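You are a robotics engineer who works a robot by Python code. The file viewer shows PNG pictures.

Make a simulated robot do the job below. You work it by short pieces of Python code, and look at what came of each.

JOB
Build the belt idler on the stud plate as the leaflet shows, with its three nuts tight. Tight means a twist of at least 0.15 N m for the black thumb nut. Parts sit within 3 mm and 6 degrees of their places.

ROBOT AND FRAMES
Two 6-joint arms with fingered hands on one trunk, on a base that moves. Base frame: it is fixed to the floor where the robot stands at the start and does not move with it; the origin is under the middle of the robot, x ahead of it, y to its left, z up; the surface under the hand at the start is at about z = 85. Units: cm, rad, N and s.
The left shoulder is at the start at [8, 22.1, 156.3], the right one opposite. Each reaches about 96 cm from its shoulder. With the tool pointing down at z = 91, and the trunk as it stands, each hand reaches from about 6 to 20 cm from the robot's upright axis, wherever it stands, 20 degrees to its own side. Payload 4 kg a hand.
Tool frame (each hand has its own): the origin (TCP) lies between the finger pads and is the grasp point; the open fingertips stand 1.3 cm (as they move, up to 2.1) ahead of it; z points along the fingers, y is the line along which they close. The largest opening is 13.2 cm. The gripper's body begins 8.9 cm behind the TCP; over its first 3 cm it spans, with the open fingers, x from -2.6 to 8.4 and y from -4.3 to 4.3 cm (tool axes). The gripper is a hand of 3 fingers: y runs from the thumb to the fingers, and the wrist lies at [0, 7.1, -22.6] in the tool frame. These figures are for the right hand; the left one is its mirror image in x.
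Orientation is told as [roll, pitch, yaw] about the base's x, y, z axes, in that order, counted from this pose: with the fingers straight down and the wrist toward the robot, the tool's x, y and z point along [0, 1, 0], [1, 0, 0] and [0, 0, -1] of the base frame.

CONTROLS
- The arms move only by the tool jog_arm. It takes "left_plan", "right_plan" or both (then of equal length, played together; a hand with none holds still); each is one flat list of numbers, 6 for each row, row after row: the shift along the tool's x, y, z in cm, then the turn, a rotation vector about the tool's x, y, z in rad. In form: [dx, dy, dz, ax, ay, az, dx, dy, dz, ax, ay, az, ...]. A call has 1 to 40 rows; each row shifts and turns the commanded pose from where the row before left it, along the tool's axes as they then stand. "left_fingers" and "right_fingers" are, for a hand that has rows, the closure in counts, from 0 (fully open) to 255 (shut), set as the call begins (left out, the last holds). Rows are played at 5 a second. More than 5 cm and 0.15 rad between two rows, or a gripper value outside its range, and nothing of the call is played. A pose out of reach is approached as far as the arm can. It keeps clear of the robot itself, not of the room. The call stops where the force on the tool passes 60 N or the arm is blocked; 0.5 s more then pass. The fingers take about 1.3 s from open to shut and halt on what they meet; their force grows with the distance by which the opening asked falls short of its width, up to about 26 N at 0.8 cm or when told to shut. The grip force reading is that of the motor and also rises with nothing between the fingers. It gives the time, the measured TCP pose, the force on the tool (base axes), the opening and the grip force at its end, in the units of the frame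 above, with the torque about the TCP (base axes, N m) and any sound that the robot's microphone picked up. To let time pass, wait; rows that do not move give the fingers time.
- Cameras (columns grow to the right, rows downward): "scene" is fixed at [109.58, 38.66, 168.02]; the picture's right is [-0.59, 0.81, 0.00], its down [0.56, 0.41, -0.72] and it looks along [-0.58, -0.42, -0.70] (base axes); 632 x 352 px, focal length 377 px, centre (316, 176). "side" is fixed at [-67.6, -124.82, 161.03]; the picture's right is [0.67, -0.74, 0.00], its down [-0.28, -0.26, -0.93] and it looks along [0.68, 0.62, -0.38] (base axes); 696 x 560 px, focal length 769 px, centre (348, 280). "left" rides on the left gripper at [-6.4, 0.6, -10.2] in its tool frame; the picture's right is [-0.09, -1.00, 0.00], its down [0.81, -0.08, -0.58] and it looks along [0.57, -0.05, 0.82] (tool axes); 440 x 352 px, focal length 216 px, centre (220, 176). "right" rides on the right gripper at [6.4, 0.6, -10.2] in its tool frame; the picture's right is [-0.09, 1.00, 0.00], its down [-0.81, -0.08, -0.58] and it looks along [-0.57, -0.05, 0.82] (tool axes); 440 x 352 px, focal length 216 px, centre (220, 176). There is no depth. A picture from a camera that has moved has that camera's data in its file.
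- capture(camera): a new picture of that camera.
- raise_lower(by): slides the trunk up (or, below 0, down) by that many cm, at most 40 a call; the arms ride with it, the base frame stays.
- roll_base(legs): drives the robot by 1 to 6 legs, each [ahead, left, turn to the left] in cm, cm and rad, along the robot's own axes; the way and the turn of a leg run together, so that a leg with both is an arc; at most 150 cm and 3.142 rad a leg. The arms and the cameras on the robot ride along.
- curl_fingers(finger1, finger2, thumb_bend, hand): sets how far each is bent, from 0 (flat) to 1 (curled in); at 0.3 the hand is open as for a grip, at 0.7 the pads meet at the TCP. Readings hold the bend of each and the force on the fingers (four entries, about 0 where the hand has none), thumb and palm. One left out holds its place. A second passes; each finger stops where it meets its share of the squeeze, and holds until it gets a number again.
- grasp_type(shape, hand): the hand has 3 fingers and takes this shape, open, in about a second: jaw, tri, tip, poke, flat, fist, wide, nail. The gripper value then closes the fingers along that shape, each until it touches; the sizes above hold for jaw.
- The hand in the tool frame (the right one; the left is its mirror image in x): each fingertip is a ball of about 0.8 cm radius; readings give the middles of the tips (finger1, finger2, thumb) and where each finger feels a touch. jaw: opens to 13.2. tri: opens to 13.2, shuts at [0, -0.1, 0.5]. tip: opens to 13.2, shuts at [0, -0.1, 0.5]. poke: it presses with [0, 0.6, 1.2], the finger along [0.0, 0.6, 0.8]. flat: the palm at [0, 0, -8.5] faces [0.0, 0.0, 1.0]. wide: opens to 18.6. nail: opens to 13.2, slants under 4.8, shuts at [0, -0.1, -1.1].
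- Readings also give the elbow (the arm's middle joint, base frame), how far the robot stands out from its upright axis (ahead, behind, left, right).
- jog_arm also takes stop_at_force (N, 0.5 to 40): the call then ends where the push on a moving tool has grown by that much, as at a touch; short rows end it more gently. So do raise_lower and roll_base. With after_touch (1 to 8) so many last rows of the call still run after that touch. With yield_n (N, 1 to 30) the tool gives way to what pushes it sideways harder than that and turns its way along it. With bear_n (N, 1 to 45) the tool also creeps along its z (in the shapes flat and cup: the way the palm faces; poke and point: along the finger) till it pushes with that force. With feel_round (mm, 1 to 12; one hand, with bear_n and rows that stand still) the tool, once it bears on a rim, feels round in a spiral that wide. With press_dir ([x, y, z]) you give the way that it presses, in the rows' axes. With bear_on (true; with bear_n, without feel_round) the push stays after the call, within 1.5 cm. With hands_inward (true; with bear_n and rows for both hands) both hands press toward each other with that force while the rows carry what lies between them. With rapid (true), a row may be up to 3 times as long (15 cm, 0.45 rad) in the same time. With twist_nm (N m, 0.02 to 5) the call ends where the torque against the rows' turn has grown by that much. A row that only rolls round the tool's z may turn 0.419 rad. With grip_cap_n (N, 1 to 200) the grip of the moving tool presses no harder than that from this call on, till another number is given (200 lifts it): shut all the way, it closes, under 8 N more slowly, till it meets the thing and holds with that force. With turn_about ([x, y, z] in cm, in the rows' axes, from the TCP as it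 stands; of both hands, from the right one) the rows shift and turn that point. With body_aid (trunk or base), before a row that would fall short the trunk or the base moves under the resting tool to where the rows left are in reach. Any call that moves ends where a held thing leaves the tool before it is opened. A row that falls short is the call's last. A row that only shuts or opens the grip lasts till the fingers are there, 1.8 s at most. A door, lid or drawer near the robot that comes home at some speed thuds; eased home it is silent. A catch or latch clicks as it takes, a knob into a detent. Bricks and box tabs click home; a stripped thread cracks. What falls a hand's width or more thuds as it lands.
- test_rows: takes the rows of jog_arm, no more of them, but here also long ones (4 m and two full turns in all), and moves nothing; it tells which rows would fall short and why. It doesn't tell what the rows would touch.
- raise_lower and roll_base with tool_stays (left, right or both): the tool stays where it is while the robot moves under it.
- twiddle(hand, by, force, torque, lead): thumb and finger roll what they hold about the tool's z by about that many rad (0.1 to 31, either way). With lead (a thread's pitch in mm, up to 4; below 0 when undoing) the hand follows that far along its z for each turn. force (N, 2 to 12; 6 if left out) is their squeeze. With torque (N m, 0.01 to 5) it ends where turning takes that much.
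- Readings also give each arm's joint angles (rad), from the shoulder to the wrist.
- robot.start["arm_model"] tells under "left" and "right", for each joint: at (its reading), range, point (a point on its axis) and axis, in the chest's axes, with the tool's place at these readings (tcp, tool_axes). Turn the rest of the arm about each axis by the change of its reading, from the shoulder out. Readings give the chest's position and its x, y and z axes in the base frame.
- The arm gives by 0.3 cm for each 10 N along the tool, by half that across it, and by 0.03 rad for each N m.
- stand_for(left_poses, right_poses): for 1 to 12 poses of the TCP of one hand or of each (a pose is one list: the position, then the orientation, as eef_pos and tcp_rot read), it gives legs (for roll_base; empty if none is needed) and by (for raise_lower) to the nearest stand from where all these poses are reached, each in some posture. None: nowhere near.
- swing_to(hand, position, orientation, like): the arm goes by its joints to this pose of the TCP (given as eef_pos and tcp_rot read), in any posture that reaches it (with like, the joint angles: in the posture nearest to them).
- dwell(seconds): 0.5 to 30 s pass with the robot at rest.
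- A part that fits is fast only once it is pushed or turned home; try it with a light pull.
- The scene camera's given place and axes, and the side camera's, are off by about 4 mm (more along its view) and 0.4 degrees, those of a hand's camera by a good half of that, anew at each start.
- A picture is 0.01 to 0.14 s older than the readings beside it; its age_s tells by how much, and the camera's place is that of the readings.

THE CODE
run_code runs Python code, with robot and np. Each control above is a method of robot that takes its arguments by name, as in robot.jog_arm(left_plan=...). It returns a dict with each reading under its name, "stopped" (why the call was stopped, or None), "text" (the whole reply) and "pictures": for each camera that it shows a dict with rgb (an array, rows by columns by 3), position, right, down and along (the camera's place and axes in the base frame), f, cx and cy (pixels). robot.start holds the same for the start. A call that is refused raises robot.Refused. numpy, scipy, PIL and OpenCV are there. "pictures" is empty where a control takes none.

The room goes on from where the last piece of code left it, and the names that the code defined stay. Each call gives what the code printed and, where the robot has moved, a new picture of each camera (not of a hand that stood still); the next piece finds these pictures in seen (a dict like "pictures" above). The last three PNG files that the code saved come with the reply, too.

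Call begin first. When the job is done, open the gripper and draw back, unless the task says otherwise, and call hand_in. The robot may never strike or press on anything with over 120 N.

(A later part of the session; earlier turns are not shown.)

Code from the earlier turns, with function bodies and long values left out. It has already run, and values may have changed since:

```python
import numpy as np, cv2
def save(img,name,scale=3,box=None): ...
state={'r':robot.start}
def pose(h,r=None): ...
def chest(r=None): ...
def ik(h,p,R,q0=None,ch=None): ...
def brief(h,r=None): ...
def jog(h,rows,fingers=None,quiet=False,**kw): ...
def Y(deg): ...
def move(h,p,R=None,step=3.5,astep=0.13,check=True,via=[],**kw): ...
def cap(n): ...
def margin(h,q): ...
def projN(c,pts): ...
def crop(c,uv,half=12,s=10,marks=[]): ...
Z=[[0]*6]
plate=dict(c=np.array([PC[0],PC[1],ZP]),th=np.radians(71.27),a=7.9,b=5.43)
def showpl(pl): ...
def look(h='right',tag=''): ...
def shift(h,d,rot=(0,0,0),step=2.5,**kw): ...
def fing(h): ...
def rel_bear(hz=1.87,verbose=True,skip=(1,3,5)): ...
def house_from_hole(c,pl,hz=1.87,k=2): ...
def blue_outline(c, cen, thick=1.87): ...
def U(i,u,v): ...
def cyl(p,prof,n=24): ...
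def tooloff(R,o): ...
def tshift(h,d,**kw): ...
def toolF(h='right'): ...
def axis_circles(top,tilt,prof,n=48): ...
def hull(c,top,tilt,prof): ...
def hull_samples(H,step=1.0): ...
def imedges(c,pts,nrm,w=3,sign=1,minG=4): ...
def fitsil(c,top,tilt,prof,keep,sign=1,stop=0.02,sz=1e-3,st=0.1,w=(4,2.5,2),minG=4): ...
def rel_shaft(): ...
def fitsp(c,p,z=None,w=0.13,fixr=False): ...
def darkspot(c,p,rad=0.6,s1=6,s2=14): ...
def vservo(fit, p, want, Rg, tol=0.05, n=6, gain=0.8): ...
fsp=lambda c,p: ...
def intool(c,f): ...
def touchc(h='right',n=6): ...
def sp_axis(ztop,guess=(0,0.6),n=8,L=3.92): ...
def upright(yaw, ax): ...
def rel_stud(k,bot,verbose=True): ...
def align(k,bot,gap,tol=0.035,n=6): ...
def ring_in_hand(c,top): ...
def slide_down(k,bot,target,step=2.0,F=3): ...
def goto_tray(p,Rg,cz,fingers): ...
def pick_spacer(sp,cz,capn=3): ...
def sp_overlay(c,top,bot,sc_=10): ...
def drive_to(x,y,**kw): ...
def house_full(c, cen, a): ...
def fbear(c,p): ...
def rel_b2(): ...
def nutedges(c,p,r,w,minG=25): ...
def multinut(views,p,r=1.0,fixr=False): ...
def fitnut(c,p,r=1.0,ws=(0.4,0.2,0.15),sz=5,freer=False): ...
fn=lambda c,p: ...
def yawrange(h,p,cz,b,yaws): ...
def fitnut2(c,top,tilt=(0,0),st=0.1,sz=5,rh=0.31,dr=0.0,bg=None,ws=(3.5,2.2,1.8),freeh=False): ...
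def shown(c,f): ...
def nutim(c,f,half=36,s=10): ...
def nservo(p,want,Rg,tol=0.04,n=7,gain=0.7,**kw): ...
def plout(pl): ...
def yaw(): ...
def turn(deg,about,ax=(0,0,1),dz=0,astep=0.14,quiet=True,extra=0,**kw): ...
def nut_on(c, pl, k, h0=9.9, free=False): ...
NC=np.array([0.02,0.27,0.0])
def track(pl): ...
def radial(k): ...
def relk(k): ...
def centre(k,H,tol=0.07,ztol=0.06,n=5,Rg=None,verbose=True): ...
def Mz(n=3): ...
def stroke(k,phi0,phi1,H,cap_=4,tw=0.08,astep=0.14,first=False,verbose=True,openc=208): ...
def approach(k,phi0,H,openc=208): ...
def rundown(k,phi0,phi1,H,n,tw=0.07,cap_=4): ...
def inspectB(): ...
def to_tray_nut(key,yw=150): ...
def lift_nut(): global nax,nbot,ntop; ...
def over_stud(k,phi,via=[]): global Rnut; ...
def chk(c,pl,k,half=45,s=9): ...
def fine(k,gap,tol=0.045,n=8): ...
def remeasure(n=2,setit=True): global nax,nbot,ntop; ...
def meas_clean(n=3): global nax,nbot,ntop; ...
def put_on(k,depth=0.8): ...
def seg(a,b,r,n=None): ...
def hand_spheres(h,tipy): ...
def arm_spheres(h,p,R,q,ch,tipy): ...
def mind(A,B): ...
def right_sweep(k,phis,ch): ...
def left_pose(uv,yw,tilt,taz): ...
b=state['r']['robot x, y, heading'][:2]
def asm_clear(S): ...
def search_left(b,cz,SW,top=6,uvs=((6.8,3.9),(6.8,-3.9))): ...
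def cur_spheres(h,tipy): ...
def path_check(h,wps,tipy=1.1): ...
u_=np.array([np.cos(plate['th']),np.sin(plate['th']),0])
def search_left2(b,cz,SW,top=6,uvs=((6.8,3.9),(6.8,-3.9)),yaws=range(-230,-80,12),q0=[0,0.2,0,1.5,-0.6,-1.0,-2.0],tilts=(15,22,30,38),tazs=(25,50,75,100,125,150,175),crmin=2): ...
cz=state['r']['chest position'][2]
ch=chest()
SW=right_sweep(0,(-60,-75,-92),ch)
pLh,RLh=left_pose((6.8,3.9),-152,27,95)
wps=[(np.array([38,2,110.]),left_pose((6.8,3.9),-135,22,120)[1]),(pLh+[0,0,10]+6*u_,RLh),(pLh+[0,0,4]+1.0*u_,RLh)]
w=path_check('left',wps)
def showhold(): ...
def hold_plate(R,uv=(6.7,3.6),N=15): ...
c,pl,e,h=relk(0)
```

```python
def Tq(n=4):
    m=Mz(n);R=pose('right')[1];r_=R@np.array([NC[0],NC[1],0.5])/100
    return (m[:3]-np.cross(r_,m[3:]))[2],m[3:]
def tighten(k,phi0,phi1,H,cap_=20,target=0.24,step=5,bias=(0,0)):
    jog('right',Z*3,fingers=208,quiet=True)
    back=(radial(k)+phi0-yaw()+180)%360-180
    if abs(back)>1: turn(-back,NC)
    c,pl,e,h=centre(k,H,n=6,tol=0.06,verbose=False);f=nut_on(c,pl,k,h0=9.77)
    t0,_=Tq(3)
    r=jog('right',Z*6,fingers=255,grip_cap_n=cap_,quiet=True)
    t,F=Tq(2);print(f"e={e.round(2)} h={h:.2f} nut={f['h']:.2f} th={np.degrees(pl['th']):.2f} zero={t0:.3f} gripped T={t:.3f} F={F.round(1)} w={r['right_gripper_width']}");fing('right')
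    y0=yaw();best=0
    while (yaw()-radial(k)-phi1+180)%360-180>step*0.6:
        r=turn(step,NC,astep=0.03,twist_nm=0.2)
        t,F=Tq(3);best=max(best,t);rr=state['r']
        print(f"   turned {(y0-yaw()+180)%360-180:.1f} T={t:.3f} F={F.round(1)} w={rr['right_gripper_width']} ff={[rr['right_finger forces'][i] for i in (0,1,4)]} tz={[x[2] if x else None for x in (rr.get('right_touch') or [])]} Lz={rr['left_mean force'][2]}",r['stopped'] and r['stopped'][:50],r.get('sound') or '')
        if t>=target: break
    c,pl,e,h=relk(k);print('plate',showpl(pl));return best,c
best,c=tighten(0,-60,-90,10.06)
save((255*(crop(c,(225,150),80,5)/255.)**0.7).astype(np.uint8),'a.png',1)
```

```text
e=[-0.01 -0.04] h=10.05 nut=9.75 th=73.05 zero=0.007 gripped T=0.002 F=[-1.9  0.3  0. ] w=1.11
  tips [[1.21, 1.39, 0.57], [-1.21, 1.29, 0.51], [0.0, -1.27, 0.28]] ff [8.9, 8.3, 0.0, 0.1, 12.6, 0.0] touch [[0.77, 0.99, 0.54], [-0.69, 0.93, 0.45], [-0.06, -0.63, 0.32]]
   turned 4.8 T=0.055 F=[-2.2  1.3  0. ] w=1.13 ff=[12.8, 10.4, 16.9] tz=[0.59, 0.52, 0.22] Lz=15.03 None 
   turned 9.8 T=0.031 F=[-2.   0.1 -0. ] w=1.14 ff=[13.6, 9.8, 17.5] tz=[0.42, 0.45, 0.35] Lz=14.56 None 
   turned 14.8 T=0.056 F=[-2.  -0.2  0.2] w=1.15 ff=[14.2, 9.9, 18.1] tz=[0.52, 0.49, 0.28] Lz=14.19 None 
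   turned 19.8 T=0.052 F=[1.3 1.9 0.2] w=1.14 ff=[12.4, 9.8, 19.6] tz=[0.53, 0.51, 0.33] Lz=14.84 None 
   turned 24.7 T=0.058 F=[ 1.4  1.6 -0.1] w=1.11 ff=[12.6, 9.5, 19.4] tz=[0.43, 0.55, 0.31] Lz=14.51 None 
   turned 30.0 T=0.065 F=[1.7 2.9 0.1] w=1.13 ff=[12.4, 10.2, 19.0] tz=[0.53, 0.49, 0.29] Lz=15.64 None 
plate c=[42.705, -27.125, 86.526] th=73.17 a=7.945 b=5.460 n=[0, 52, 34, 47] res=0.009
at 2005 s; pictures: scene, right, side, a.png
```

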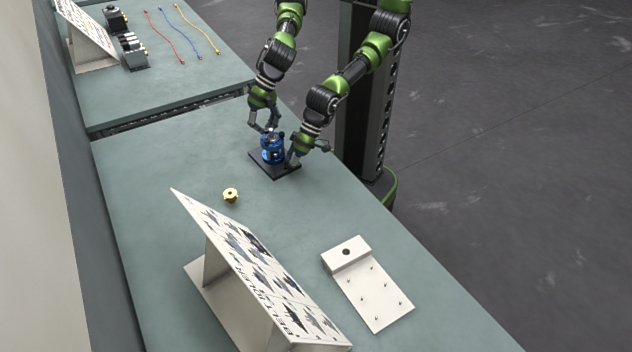

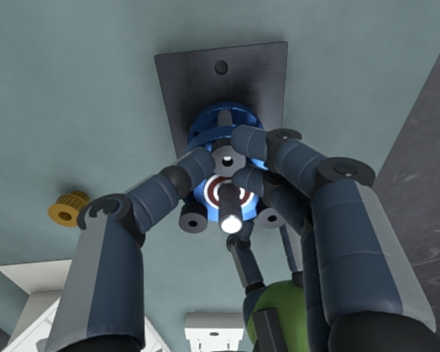

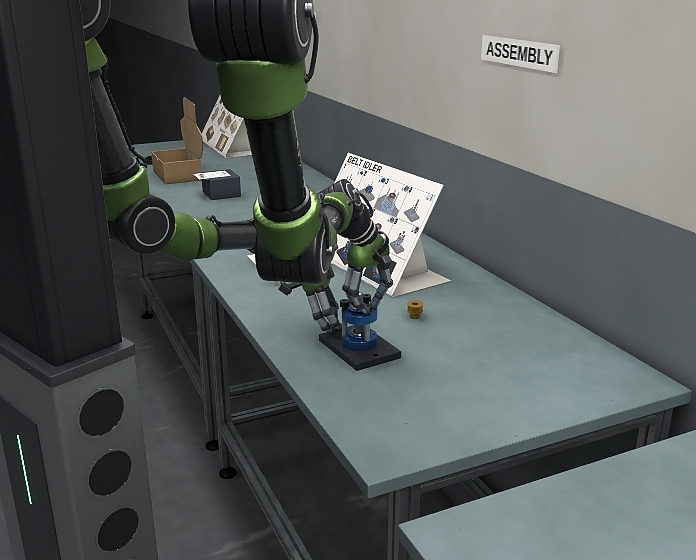

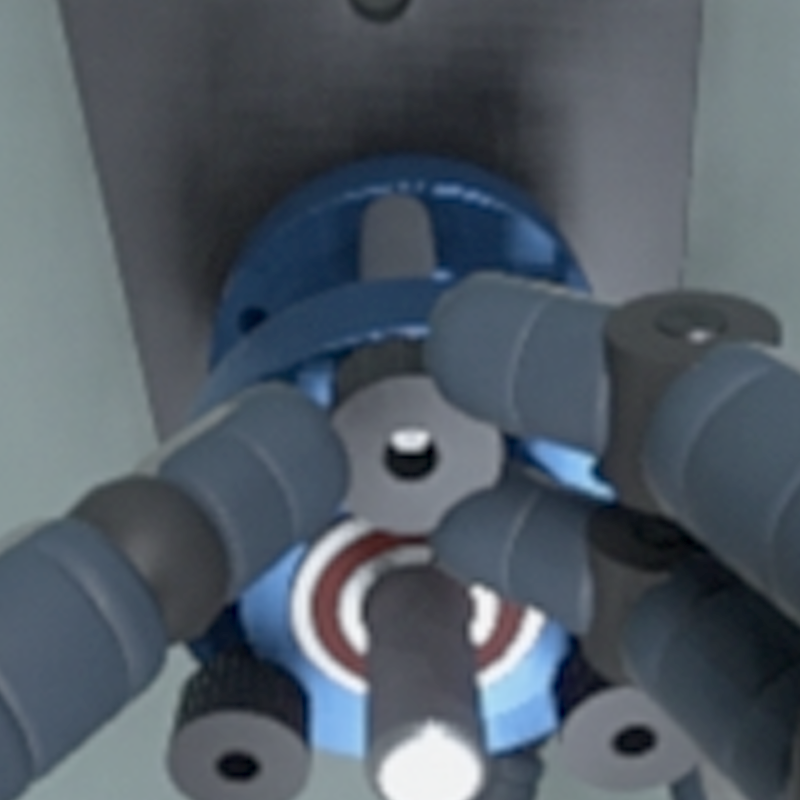

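```python
for i in range(5):
    best,c=tighten(0,-60,-90,10.06,step=10)
    if best>=0.24: break
```

```text
e=[0.03 0.02] h=10.10 nut=9.75 th=72.89 zero=0.009 gripped T=-0.003 F=[-0.7  0.6 -0.1] w=1.25
  tips [[1.18, 1.29, 0.43], [-1.17, 1.25, 0.41], [0.07, -1.31, 0.31]] ff [11.0, 9.2, 0.0, 0.1, 17.2, 0.1] touch [[0.86, 0.89, 0.48], [-0.72, 0.88, 0.51], [0.14, -0.7, 0.26]]
   turned 9.8 T=0.060 F=[-0.8 -0.2  0.1] w=1.25 ff=[12.4, 8.6, 17.8] tz=[0.51, 0.58, 0.33] Lz=14.65 None 
   turned 19.9 T=0.074 F=[-0.9 -0.8 -0. ] w=1.23 ff=[13.2, 8.6, 18.0] tz=[0.52, 0.53, 0.34] Lz=14.31 None 
   turned 29.8 T=0.068 F=[-1.3 -0.5 -0. ] w=1.2 ff=[13.4, 10.8, 17.5] tz=[0.47, 0.55, 0.32] Lz=14.23 None 
plate c=[42.745, -27.094, 86.624] th=73.16 a=7.945 b=5.460 n=[2, 52, 36, 48] res=0.007
e=[-0.03 -0.02] h=10.10 nut=9.77 th=72.85 zero=-0.013 gripped T=0.004 F=[1.6 0.2 0.1] w=1.18
  tips [[1.23, 1.36, 0.39], [-1.19, 1.46, 0.47], [0.02, -1.15, 0.4]] ff [5.6, 7.1, 0.0, 0.0, 13.6, 0.0] touch [[0.71, 1.01, 0.39], [-0.79, 1.01, 0.48], [-0.15, -0.58, 0.42]]
   turned 9.5 T=0.090 F=[ 1.7 -2.3  0.1] w=1.22 ff=[12.5, 9.9, 18.4] tz=[0.35, 0.42, 0.26] Lz=15.14 None 
   turned 19.3 T=0.111 F=[ 1.2 -2.1 -0.2] w=1.18 ff=[12.4, 9.5, 17.4] tz=[0.42, 0.49, 0.27] Lz=14.57 None 
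   turned 29.6 T=0.108 F=[ 1.5 -2.1 -0.1] w=1.14 ff=[13.4, 9.6, 17.8] tz=[0.42, 0.45, 0.39] Lz=14.59 None 
plate c=[42.678, -27.155, 86.675] th=73.18 a=7.945 b=5.460 n=[1, 52, 35, 48] res=0.008
e=[0.03 0.03] h=10.02 nut=9.80 th=72.99 zero=0.027 gripped T=-0.016 F=[ 2.4 -1.5  0.2] w=1.28
  tips [[1.14, 1.35, 0.51], [-1.16, 1.31, 0.47], [0.05, -1.21, 0.26]] ff [11.0, 10.3, 0.1, 0.0, 18.6, 0.0] touch [[0.74, 0.98, 0.57], [-0.71, 1.01, 0.52], [-0.05, -0.59, 0.27]]
   turned 9.7 T=0.096 F=[ 0.2 -0.3  0. ] w=1.19 ff=[13.7, 9.0, 17.5] tz=[0.5, 0.36, 0.29] Lz=14.73 None 
   turned 19.8 T=0.111 F=[ 0.5 -2.2 -3. ] w=1.15 ff=[14.6, 7.0, 17.8] tz=[0.49, 0.56, 0.31] Lz=14.81 None 
   turned 29.7 T=0.146 F=[ 0.1 -2.7 -1.1] w=1.15 ff=[15.5, 7.3, 18.4] tz=[0.58, 0.51, 0.33] Lz=15.01 None 
plate c=[42.701, -27.132, 86.646] th=73.12 a=7.945 b=5.460 n=[0, 52, 35, 49] res=0.009
e=[-0.01 -0.05] h=10.06 nut=9.81 th=72.97 zero=-0.017 gripped T=0.052 F=[-0.2  0.7  0. ] w=1.18
  tips [[1.19, 1.46, 0.54], [-1.14, 1.23, 0.45], [0.02, -1.16, 0.28]] ff [10.7, 9.0, 0.1, 0.0, 17.7, 0.0] touch [[0.76, 0.94, 0.49], [-0.76, 0.9, 0.56], [0.1, -0.64, 0.35]]
   turned 10.1 T=0.085 F=[ 0.5 -3.   0.1] w=1.14 ff=[13.1, 10.2, 18.0] tz=[0.55, 0.53, 0.35] Lz=14.75 None 
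   turned 20.2 T=0.165 F=[ 0.2 -2.9  0.3] w=1.15 ff=[16.1, 10.6, 19.0] tz=[0.51, 0.5, 0.3] Lz=14.06 None 
   turned 30.1 T=0.176 F=[ 0.3 -2.6  0.1] w=1.15 ff=[16.6, 11.0, 19.3] tz=[0.46, 0.55, 0.31] Lz=14.79 None 
plate c=[42.671, -27.128, 86.524] th=73.16 a=7.945 b=5.460 n=[1, 52, 36, 48] res=0.009
e=[ 0.03 -0.03] h=10.00 nut=9.77 th=72.88 zero=0.006 gripped T=0.011 F=[1.3 0.7 0. ] w=0.97
  tips [[1.27, 1.35, 0.51], [-1.23, 1.25, 0.51], [0.05, -1.12, 0.44]] ff [9.9, 8.4, 0.0, 0.0, 17.6, 0.0] touch [[0.83, 1.01, 0.5], [-0.72, 1.06, 0.49], [0.06, -0.58, 0.42]]
   turned 10.0 T=0.141 F=[ 1.9  1.9 -0.2] w=0.97 ff=[13.9, 8.7, 21.2] tz=[0.52, 0.48, 0.4] Lz=14.86 None 
   turned 19.9 T=0.118 F=[ 2.6 -1.9 -0.1] w=0.97 ff=[14.4, 11.3, 20.9] tz=[0.46, 0.48, 0.32] Lz=14.76 None 
   turned 29.9 T=0.166 F=[-1.5 -3.7  0.2] w=0.97 ff=[17.1, 12.7, 18.6] tz=[0.55, 0.58, 0.4] Lz=14.19 None 
plate c=[42.723, -27.081, 86.563] th=73.09 a=7.945 b=5.460 n=[0, 52, 36, 47] res=0.007
at 2100 s; pictures: scene, side
```

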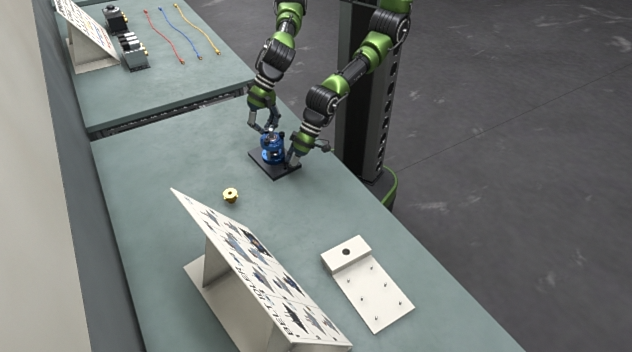

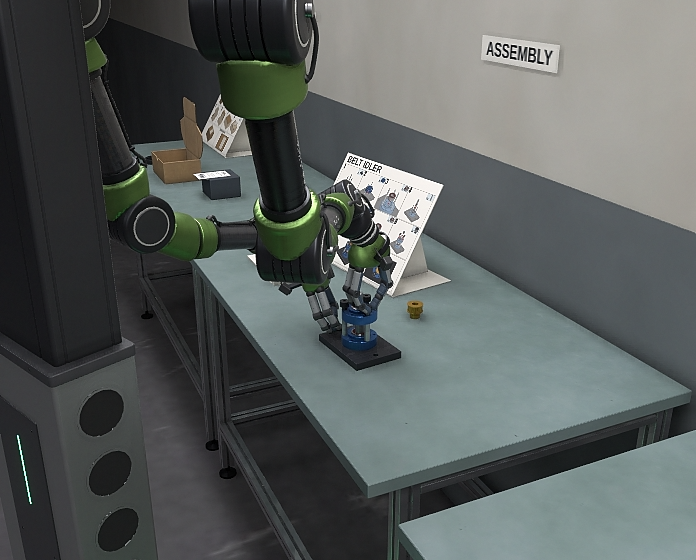

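```python
for i in range(4):
    best,c=tighten(0,-60,-90,10.04,cap_=24,step=10,target=0.235)
    if best>=0.235: break
print('held torque',Tq(8))
```

```text
e=[0.01 0.05] h=10.03 nut=9.74 th=72.81 zero=-0.011 gripped T=0.009 F=[-1.3 -0.8 -0.1] w=1.23
  tips [[1.25, 1.3, 0.53], [-1.16, 1.43, 0.51], [0.02, -1.24, 0.31]] ff [9.4, 10.4, 0.0, 0.0, 14.5, 0.0] touch [[0.76, 1.1, 0.45], [-0.63, 1.11, 0.56], [0.02, -0.65, 0.22]]
   turned 9.8 T=0.128 F=[-1.5  0.1  0.2] w=1.18 ff=[17.4, 12.6, 22.4] tz=[0.39, 0.46, 0.31] Lz=14.97 None 
   turned 19.7 T=0.072 F=[-0.  -2.7 -0. ] w=1.14 ff=[15.8, 15.0, 21.6] tz=[0.48, 0.5, 0.3] Lz=14.84 None 
   turned 29.6 T=0.168 F=[-2.3 -3.8  0. ] w=1.06 ff=[17.1, 15.7, 21.6] tz=[0.49, 0.48, 0.27] Lz=14.66 None 
plate c=[42.665, -27.172, 86.553] th=73.18 a=7.945 b=5.460 n=[0, 52, 32, 47] res=0.008
e=[-0.01 -0.  ] h=10.01 nut=9.72 th=72.93 zero=-0.006 gripped T=0.018 F=[ 1.3 -0.5  0.1] w=1.19
  tips [[1.18, 1.28, 0.42], [-1.17, 1.37, 0.49], [0.0, -1.18, 0.34]] ff [9.1, 8.2, 0.0, 0.0, 15.3, 0.0] touch [[0.71, 1.12, 0.47], [-0.62, 0.99, 0.48], [-0.03, -0.59, 0.24]]
   turned 9.8 T=0.121 F=[2.3 0.7 0. ] w=1.23 ff=[16.9, 10.0, 24.0] tz=[0.53, 0.34, 0.34] Lz=16.05 None 
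   turned 19.8 T=0.134 F=[ 2.7 -2.1  0. ] w=1.21 ff=[16.2, 12.6, 23.2] tz=[0.41, 0.39, 0.38] Lz=15.31 None 
   turned 29.5 T=0.155 F=[ 0.3 -4.5 -0. ] w=1.17 ff=[15.9, 13.4, 22.5] tz=[0.4, 0.4, 0.28] Lz=15.54 None 
plate c=[42.71, -27.026, 86.599] th=73.16 a=7.945 b=5.460 n=[0, 52, 34, 46] res=0.008
e=[-0.03 -0.01] h=10.00 nut=9.74 th=72.79 zero=-0.017 gripped T=-0.001 F=[ 1.4 -0.   0.1] w=1.13
  tips [[1.19, 1.31, 0.39], [-1.17, 1.37, 0.5], [0.02, -1.25, 0.33]] ff [13.3, 13.6, 0.0, 0.0, 22.3, 0.0] touch [[0.67, 1.0, 0.43], [-0.73, 1.2, 0.49], [0.0, -0.66, 0.27]]
   turned 9.4 T=0.120 F=[ 3.  -0.7 -0. ] w=1.13 ff=[16.6, 10.4, 24.2] tz=[0.32, 0.39, 0.25] Lz=14.85 None 
   turned 19.3 T=0.172 F=[2.6 0.7 0.1] w=1.13 ff=[17.4, 10.7, 24.5] tz=[0.42, 0.45, 0.35] Lz=14.93 None 
   turned 29.5 T=0.196 F=[ 4.7 -0.1  0.1] w=1.14 ff=[16.9, 12.6, 24.8] tz=[0.42, 0.41, 0.28] Lz=15.16 None 
plate c=[42.703, -27.028, 86.57] th=73.10 a=7.945 b=5.460 n=[0, 52, 35, 49] res=0.009
e=[-0.01 -0.02] h=10.00 nut=9.72 th=72.83 zero=-0.013 gripped T=0.021 F=[0.4 0.3 0.3] w=1.32
  tips [[1.15, 1.3, 0.4], [-1.24, 1.37, 0.42], [0.04, -1.22, 0.26]] ff [11.3, 11.2, 0.0, 0.1, 20.4, 0.1] touch [[0.86, 1.0, 0.39], [-0.79, 0.88, 0.39], [0.03, -0.56, 0.29]]
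   turned 9.6 T=0.129 F=[ 3.1 -1.   0.1] w=1.33 ff=[14.9, 11.6, 22.4] tz=[0.44, 0.43, 0.33] Lz=15.53 None 
   turned 19.6 T=0.204 F=[-0.2 -2.1  0.2] w=1.21 ff=[20.7, 14.2, 21.2] tz=[0.54, 0.54, 0.38] Lz=14.99 None 
   turned 29.8 T=0.199 F=[ 0.1 -2.9 -0.2] w=1.23 ff=[21.9, 15.0, 22.0] tz=[0.5, 0.48, 0.3] Lz=14.45 None 
plate c=[42.679, -27.162, 86.574] th=73.11 a=7.945 b=5.460 n=[0, 52, 34, 47] res=0.007
held torque (np.float64(0.19887577498407744), array([ 0.07, -2.73, -0.12]))
at 2200 s; pictures: scene, side
```

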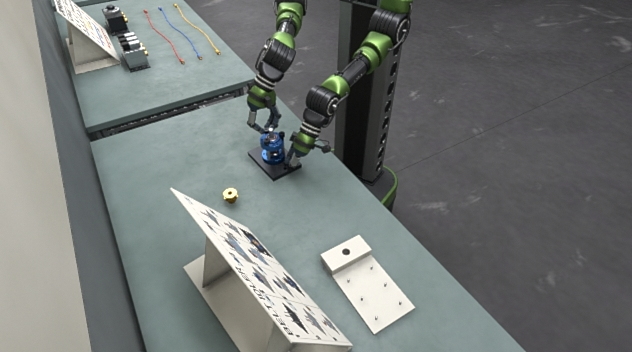

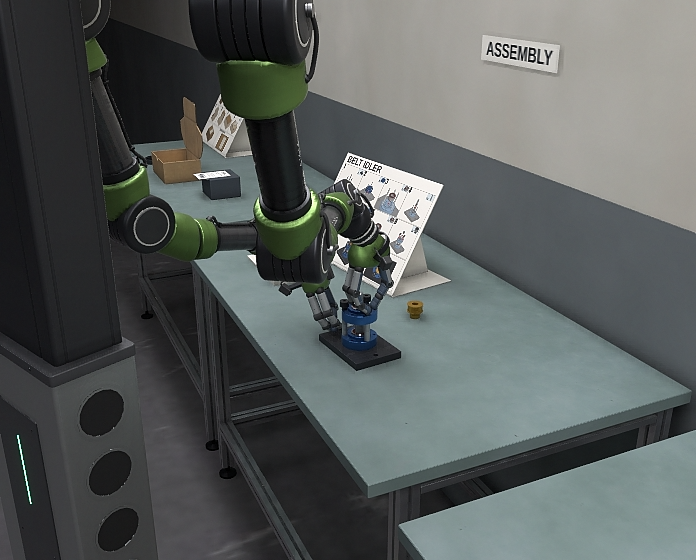

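```python
def firm_stroke(k,phi0,phi1,H,cap_=24,tw=0.26,astep=0.04):
    jog('right',Z*3,fingers=208,quiet=True)
    back=(radial(k)+phi0-yaw()+180)%360-180
    if abs(back)>1: turn(-back,NC)
    c,pl,e,h=centre(k,H,n=6,tol=0.06,verbose=False);f=nut_on(c,pl,k,h0=9.75)
    r=jog('right',Z*9,fingers=255,grip_cap_n=cap_,quiet=True);y0=yaw();c0=look()
    dg=(yaw()-radial(k)-phi1+180)%360-180
    r=turn(dg,NC,astep=astep,twist_nm=tw);t,F=Tq(5);rr=state['r']
    print(f"e={e.round(2)} h={h:.2f} nut={f['h']:.2f} th={np.degrees(pl['th']):.2f} turned {(y0-yaw()+180)%360-180:.1f} Mz_end={r['right_moment'][2]} T={t:.3f} F={F.round(1)} w={rr['right_gripper_width']} ff={[rr['right_finger forces'][i] for i in (0,1,4)]} tz={[x[2] if x else None for x in (rr.get('right_touch') or [])]} Lz={rr['left_mean force'][2]}",r['stopped'] and r['stopped'][:50],r.get('sound') or '')
    return t,r
for i in range(2):
    t,r=firm_stroke(0,-59,-90,10.03)
    if t>0.225 or r['stopped']: break
```

```text
e=[ 0.02 -0.02] h=9.98 nut=9.73 th=72.76 turned 31.0 Mz_end=0.22 T=0.224 F=[ 0.6 -2.4  0.2] w=1.17 ff=[20.0, 14.7, 23.1] tz=[0.54, 0.46, 0.29] Lz=15.01 None 
e=[0.   0.02] h=9.97 nut=9.74 th=72.75 turned 30.7 Mz_end=0.13 T=0.150 F=[ 3.9 -3.1 -0.1] w=0.56 ff=[14.7, 30.6, 19.5] tz=[1.11, 0.85, 0.05] Lz=15.42 None
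at 2237 s; pictures: scene, right, side
```

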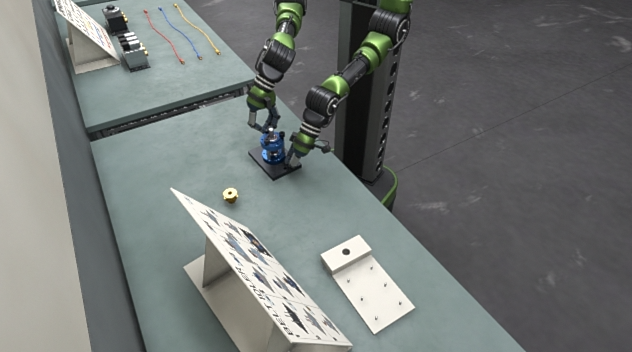

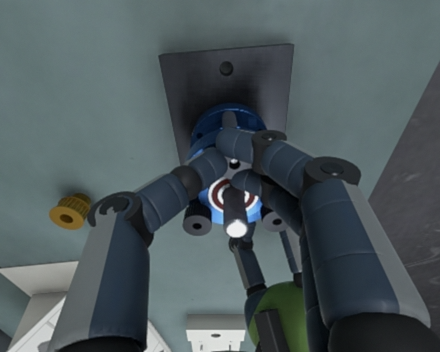

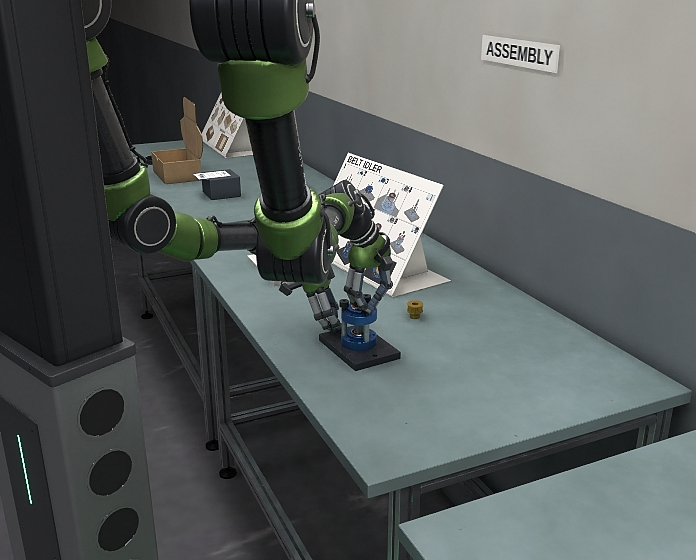

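```python
print([l for l in r['text'].split('\n') if not l.startswith(('left_','right_'))]);fing('right')
im0=(255*(crop(look(),(225,160),50,8)/255.)**0.7).astype(np.uint8)
jog('right',Z*5,fingers=205);fing('right')
c,pl,e,h=relk(0);f=nut_on(c,pl,0,h0=9.75);print(showpl(pl),e,h,f['h'])
im1=(255*(crop(c,(225,160),50,8)/255.)**0.7).astype(np.uint8)
t,r=firm_stroke(0,-59,-88,10.05,cap_=22,tw=0.2,astep=0.025)
save(np.hstack([im0,im1]),'a.png',1)
```

```text
['time: 2234.3', "right joints allow a turn about the tool's z of: [2.094, -0.524]", 'trunk travel left (down, up): [-81.9, 2.1]', 'robot x, y, heading: [-14.85, -32.05, 0.003]', 'stands out: [62.6, 29.0, 29.7, 32.0]', 'chest position: [-14.44, -32.37, 156.52]', 'chest axes: [[1.0, 0.0023, -0.0019], [-0.0023, 1.0, 0.0003], [0.002, -0.0003, 1.0]]']
  tips [[1.16, 0.49, 0.29], [-1.21, 0.97, 0.43], [-0.03, -0.56, 0.07]] ff [14.7, 30.6, 0.1, 0.0, 19.5, 0.1] touch [[0.84, 0.83, 1.11], [-1.33, 1.0, 0.85], [-0.07, -0.32, 0.05]]
t=2242.1 right pos [ 42.16 -30.51  96.23] rot [0.025, -0.009, 2.847] F [-2.1, -4.2, 1.3] M [-0.08, 0.0, 0.11] w 2.67 gf 0.0 stopped: None
  tips [[1.2, 2.17, 0.49], [-1.18, 2.27, 0.55], [-0.13, -2.23, 0.36]] ff [0.0, 0.0, 0.0, 0.0, 0.0, 0.0] touch None
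c=[42.545, -27.136, 86.47] th=71.31 a=7.945 b=5.460 n=[0, 52, 34, 40] res=0.008 [-0.29  0.35] 9.742623426506654 9.724979435266691
e=[-0.    0.01] h=10.01 nut=9.77 th=70.96 turned 28.5 Mz_end=0.15 T=0.135 F=[-2.4 -3.7 -0.1] w=1.28 ff=[12.8, 11.3, 16.6] tz=[0.39, 0.53, 0.27] Lz=14.03 None
at 2264 s; pictures: scene, right, side, a.png
```

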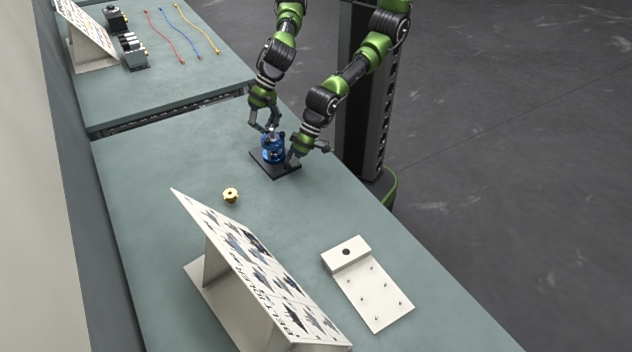

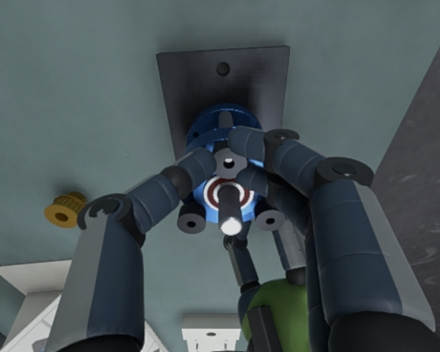

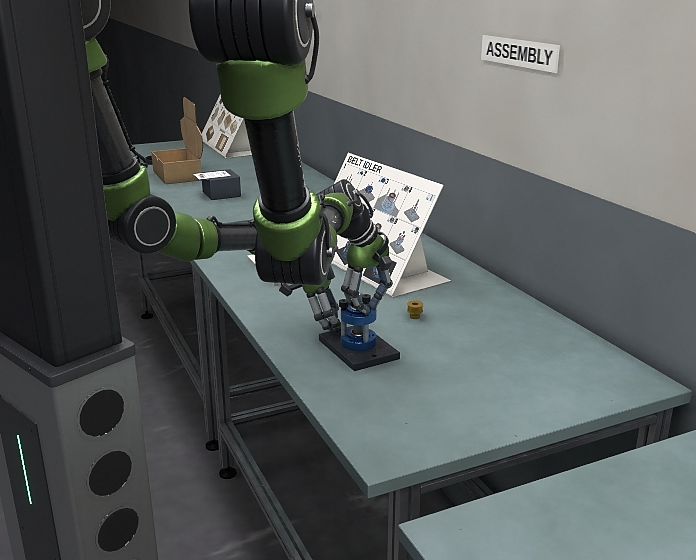

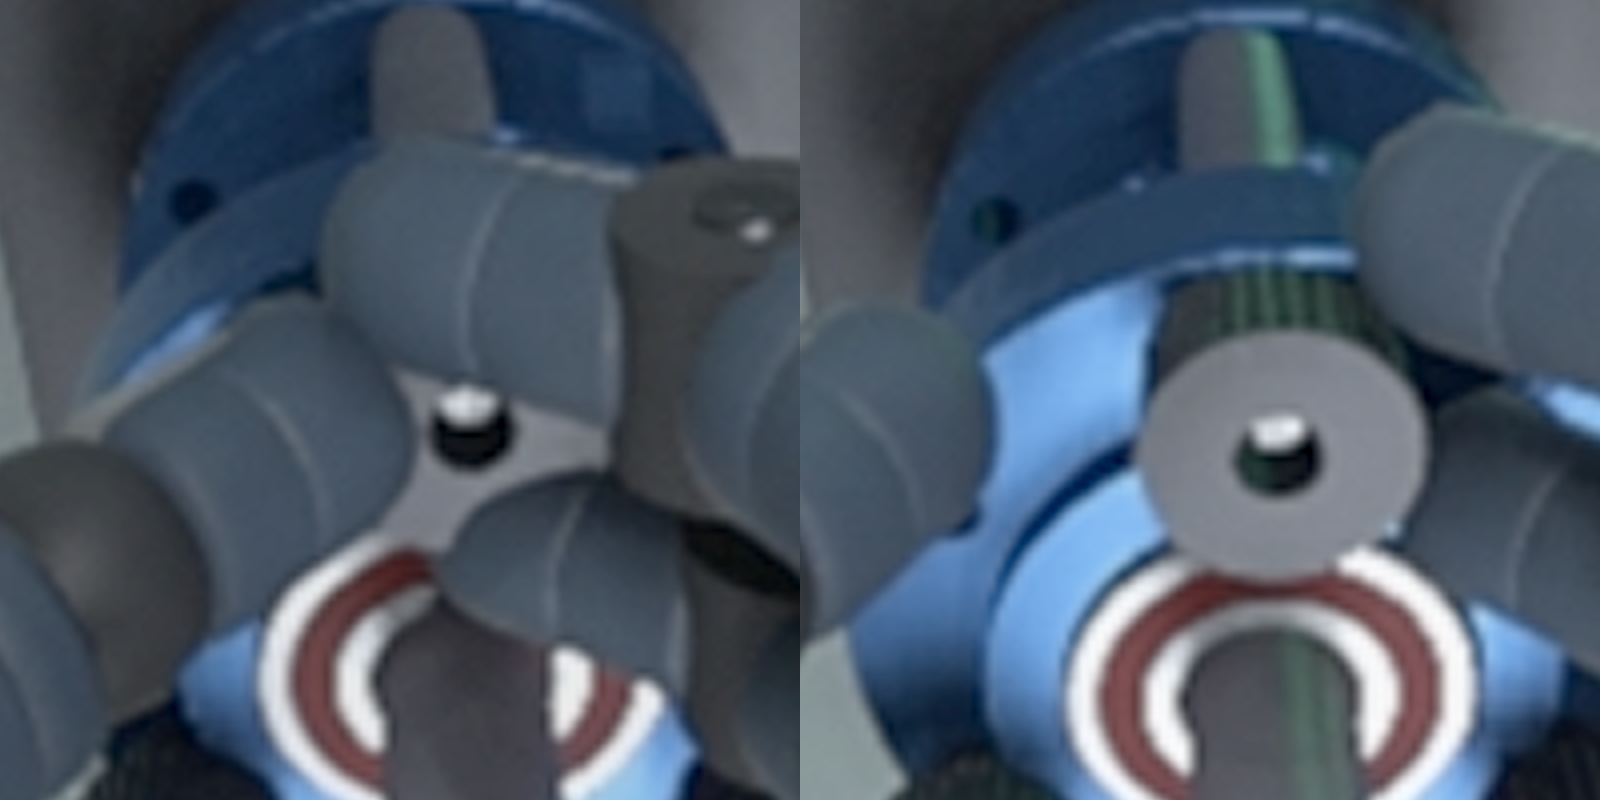

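```python
c,pl,e,h=relk(0);print(showpl(pl),e,h);brief('right');fing('right');brief('left');fing('left');print(state['r']['left_mean force'])
jog('right',Z*4,fingers=205);c,pl,e,h=relk(0);print(showpl(pl),e,h,Mz(3).round(3))
L=robot.capture(camera='left')['pictures']['left']
save(L,'a.png',3);showhold();import shutil;shutil.copy('a.png','b.png');save(L,'a.png',3)
```

```text
c=[42.475, -26.98, 86.593] th=71.25 a=7.945 b=5.460 n=[0, 52, 33, 51] res=0.008 [-0.02  0.12] 9.959154242069872
t=2266.8 right pos [ 41.77 -30.08  96.56] rot [0.017, -0.011, 2.853] F [-4.3, -3.7, 0.2] M [0.01, 0.02, 0.15] w 1.28 gf 22.1 stopped: None
  tips [[1.15, 1.1, 0.38], [-1.19, 1.36, 0.56], [-0.05, -1.22, 0.26]] ff [13.2, 11.5, 0.0, 0.1, 16.5, 0.0] touch [[0.69, 0.85, 0.37], [-0.85, 1.06, 0.54], [-0.12, -0.62, 0.27]]
t=2266.8 left pos [ 42.32 -20.31  88.  ] rot [0.436, -0.177, -2.689] F [0.3, -1.9, 14.9] M [0.21, -0.04, 0.02] w 0.02 gf 26.4 stopped: None
  tips [[-1.28, -0.84, -0.26], [1.18, -0.38, 0.06], [-0.01, 0.43, -0.13]] ff [17.9, 0.0, 0.0, 0.1, 0.0, 0.0] touch [[-1.34, -0.99, 0.29], None, None]
[-0.47, -1.58, 14.35]
t=2269.8 right pos [ 41.69 -30.03  96.44] rot [0.017, -0.011, 2.853] F [0.3, 0.0, 0.6] M [-0.01, 0.02, -0.01] w 2.5 gf 0.1 stopped: None
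c=[42.438, -26.986, 86.54] th=71.28 a=7.945 b=5.460 n=[0, 52, 31, 42] res=0.008 [-0.01  0.06] 9.951946555062108 [-0.    0.01  0.   -0.04  0.03 -0.2 ]
at 2273 s; pictures: scene, right, side, b.png, a.png
```

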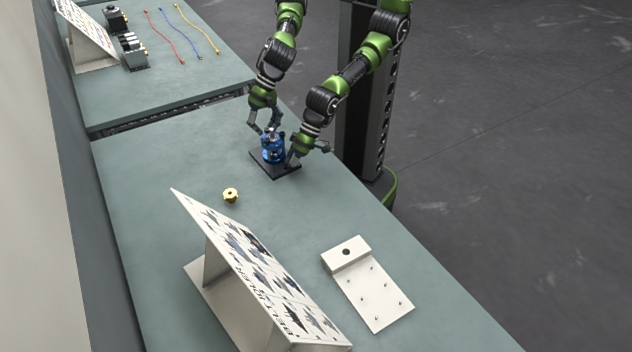

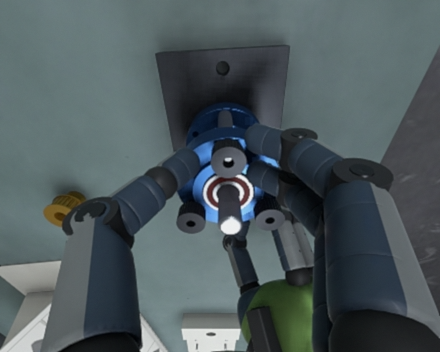

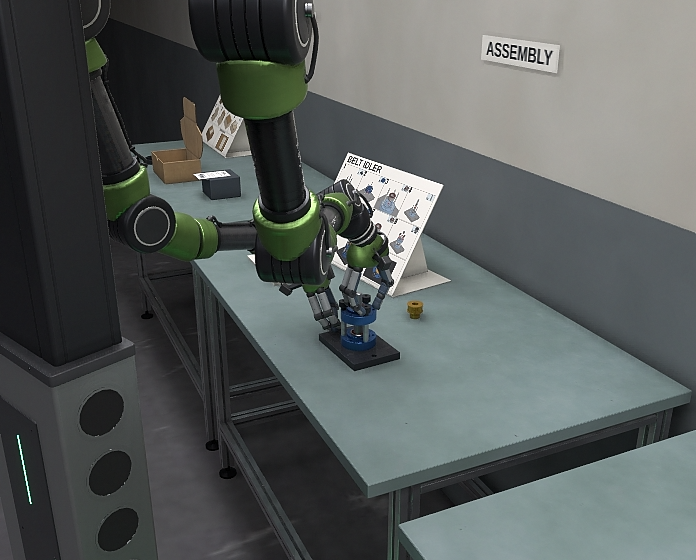

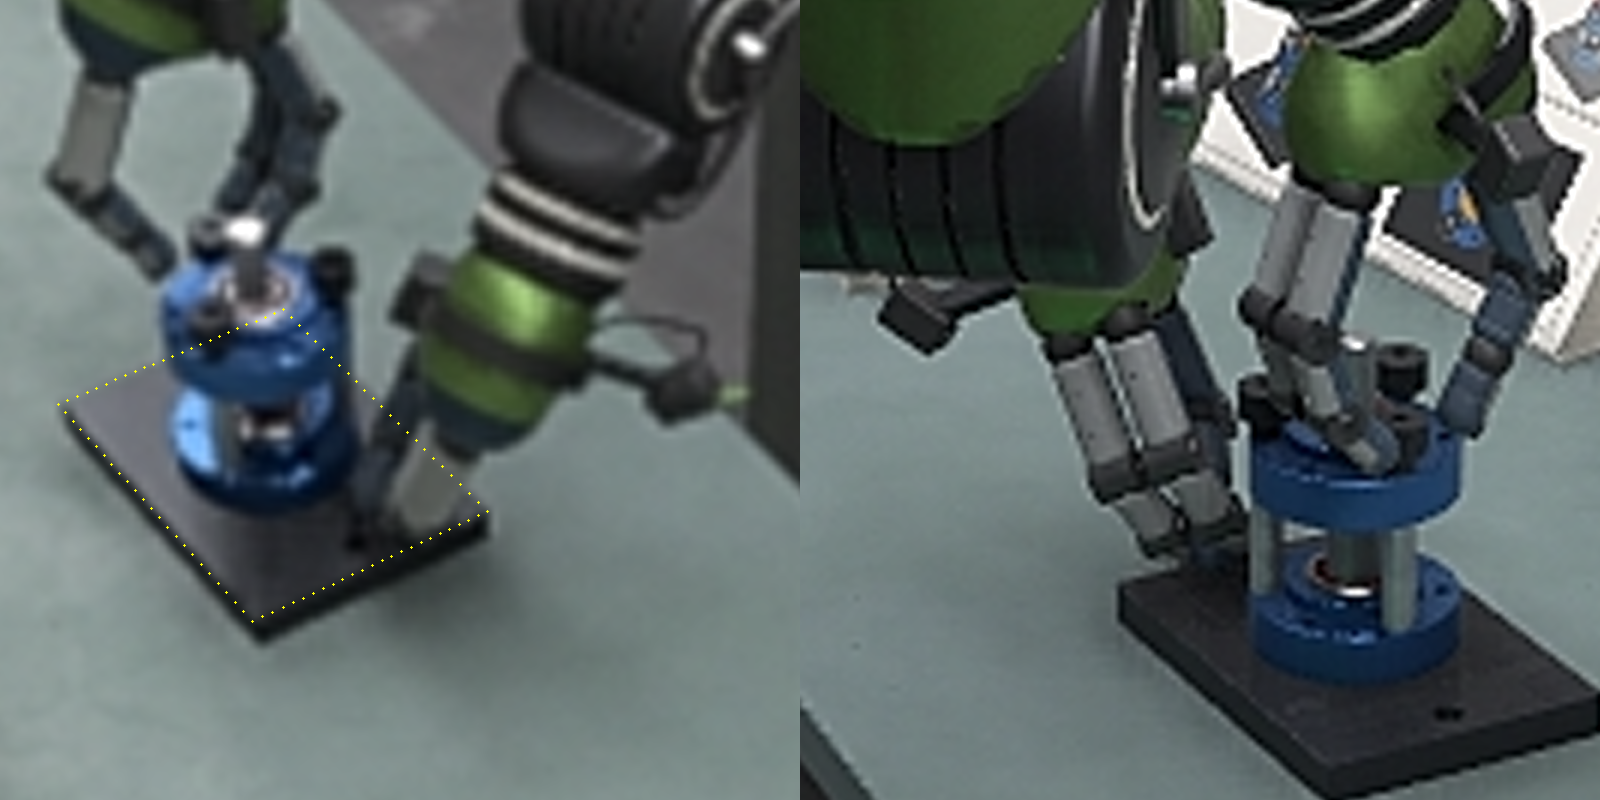

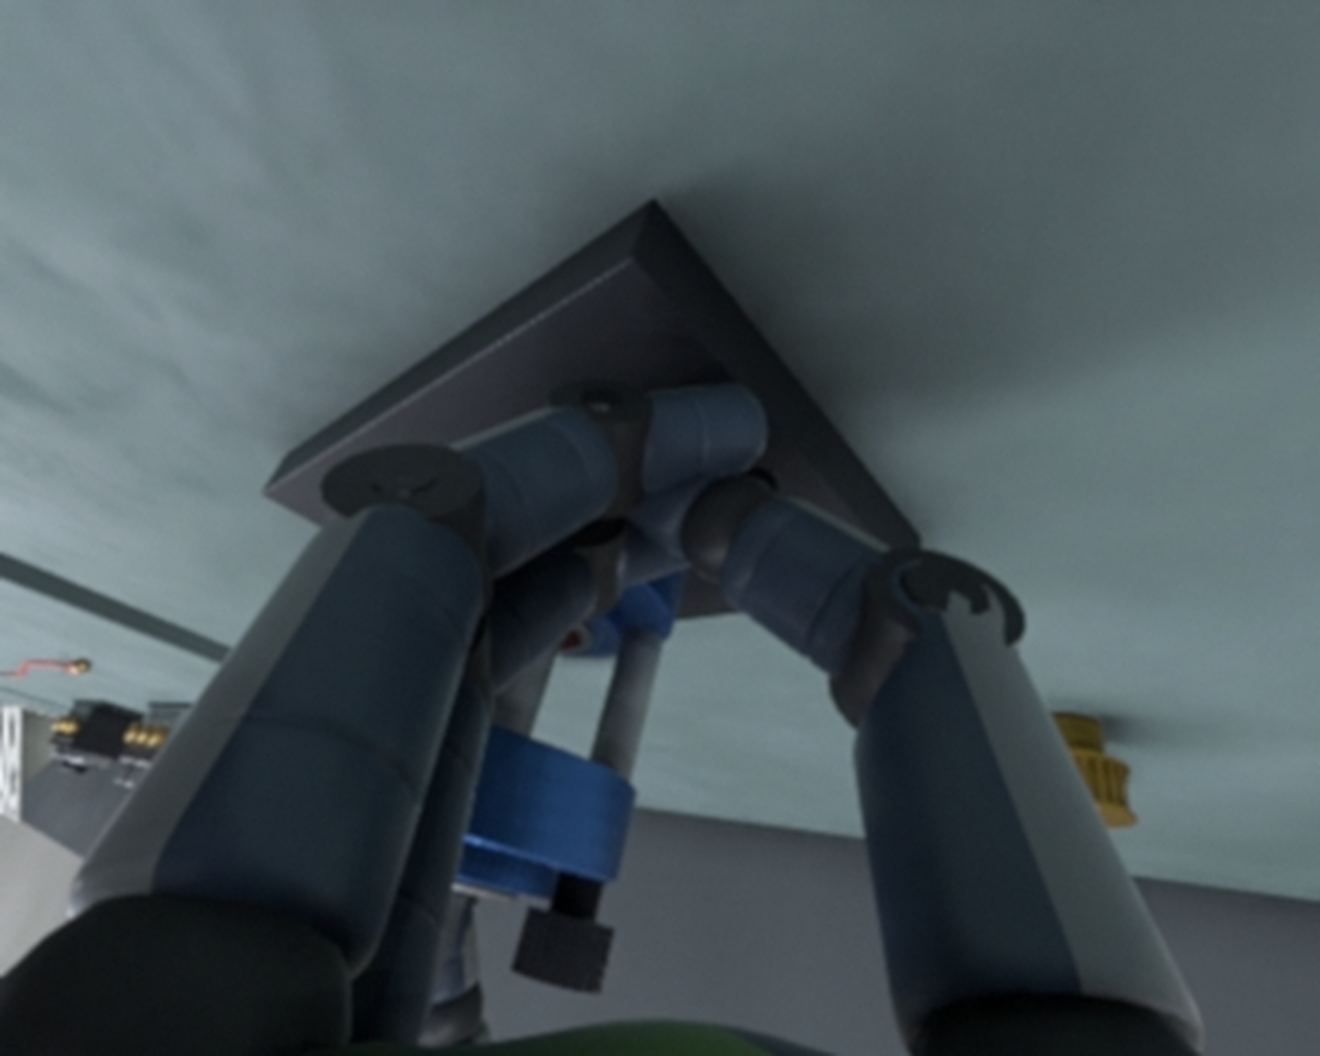

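```python
shift('left',[0,0,2.0],step=0.4,quiet=True)
jog('left',Z*5,fingers=225,quiet=True);jog('left',Z*5,fingers=243);fing('left')
c,pl,e,h=relk(0);print(showpl(pl))
hold_plate(RLh,uv=(6.5,3.9),N=15)
shift('right',[0,0,0.25],quiet=True)
move('right',None,Y(yaw()),quiet=True,stop_at_force=4);brief('right')
best,c=tighten(0,-60,-90,10.02,cap_=20,step=7.5,target=0.2)
fing('left')
```

```text
t=2280.0 left pos [ 42.06 -20.18  89.42] rot [0.438, -0.186, -2.689] F [-0.2, 0.2, 1.0] M [-0.01, 0.02, 0.0] w 0.62 gf 0.1 stopped: None
  tips [[-1.22, 1.12, 0.47], [1.16, 1.06, 0.45], [-0.08, -1.22, 0.35]] ff [0.1, 0.0, 0.0, 0.0, 0.1, 0.0] touch None
c=[42.47, -27.1, 86.574] th=71.31 a=7.945 b=5.460 n=[0, 52, 34, 43] res=0.009
asm clear 1.04 target [ 42.4  -19.96  88.25]
t=2284.0 left pos [ 42.54 -20.04  88.36] rot [0.434, -0.178, -2.698] F [0.4, -0.4, 0.9] M [-0.03, 0.02, -0.03] w 0.67 gf 0.1 stopped: stopped in row 11 (left hand): the force on the tool changed by as much as was asked; the commanded pose now lies on the row's line, as far along as the tool got
  tips [[-1.25, 1.11, 0.53], [1.16, 1.06, 0.45], [-0.08, -1.22, 0.35]] ff [0.7, 0.1, 0.0, 0.0, 0.2, 0.1] touch [[-1.6, 1.01, 1.41], None, None]
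t=2286.7 left pos [ 42.65 -20.    88.4 ] rot [0.437, -0.182, -2.696] F [-4.5, -0.1, 15.9] M [0.04, 0.26, 0.03] w 0.51 gf 0.1 stopped: None
  tips [[-1.22, 1.19, 0.54], [1.16, 1.06, 0.45], [-0.08, -1.22, 0.35]] ff [14.3, 0.1, 0.0, 0.0, 2.3, 0.1] touch [[-1.67, 1.07, 1.44], None, [-0.45, -1.34, 1.5]]
['chest position: [-14.75, -32.25, 156.56]', 'chest axes: [[1.0, 0.0024, -0.0003], [-0.0024, 1.0, -0.0002], [0.0003, 0.0002, 1.0]]'] [-2.95, -0.11, 14.36]
  touch u,v,z 6.44 3.75 0.1
  touch u,v,z 7.34 1.2 0.11
t=2288.3 right pos [ 41.73 -30.1   96.72] rot [0.004, 0.0, 2.854] F [-0.6, -0.5, -0.4] M [-0.03, 0.02, -0.01] w 2.5 gf 0.0 stopped: None
e=[0.02 0.02] h=9.96 nut=9.75 th=71.13 zero=-0.006 gripped T=0.004 F=[2.5 0.3 0.1] w=0.98
  tips [[1.2, 1.12, 0.39], [-1.22, 1.11, 0.42], [0.05, -0.97, 0.22]] ff [8.1, 8.3, 0.0, 0.0, 17.1, 0.1] touch [[0.82, 0.92, 0.66], [-0.75, 0.87, 0.5], [0.01, -0.64, 0.22]]
   turned 7.4 T=0.095 F=[-1.1 -1.9  0. ] w=0.76 ff=[13.4, 9.4, 15.3] tz=[0.73, 0.7, 0.32] Lz=14.93 None 
   turned 14.9 T=0.139 F=[-1.2 -1.5  0.1] w=0.8 ff=[15.7, 10.5, 16.2] tz=[0.73, 0.62, 0.27] Lz=16.28 None 
   turned 22.2 T=0.151 F=[-1.9 -1.8  0.2] w=0.81 ff=[16.2, 10.4, 15.6] tz=[0.74, 0.54, 0.32] Lz=15.36 None 
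   turned 29.4 T=0.211 F=[-2.9 -2.5 -0.1] w=0.81 ff=[15.9, 12.1, 15.4] tz=[0.7, 0.79, 0.32] Lz=15.2 None 
plate c=[42.465, -27.088, 86.487] th=71.37 a=7.945 b=5.460 n=[0, 52, 34, 52] res=0.008
  tips [[-1.21, 1.04, 0.52], [1.16, 1.06, 0.45], [0.01, -1.22, 0.37]] ff [15.2, 0.1, 0.1, 0.0, 0.1, 0.1] touch [[-1.64, 1.07, 1.39], None, None]
at 2312 s; pictures: scene, right, left, side
```

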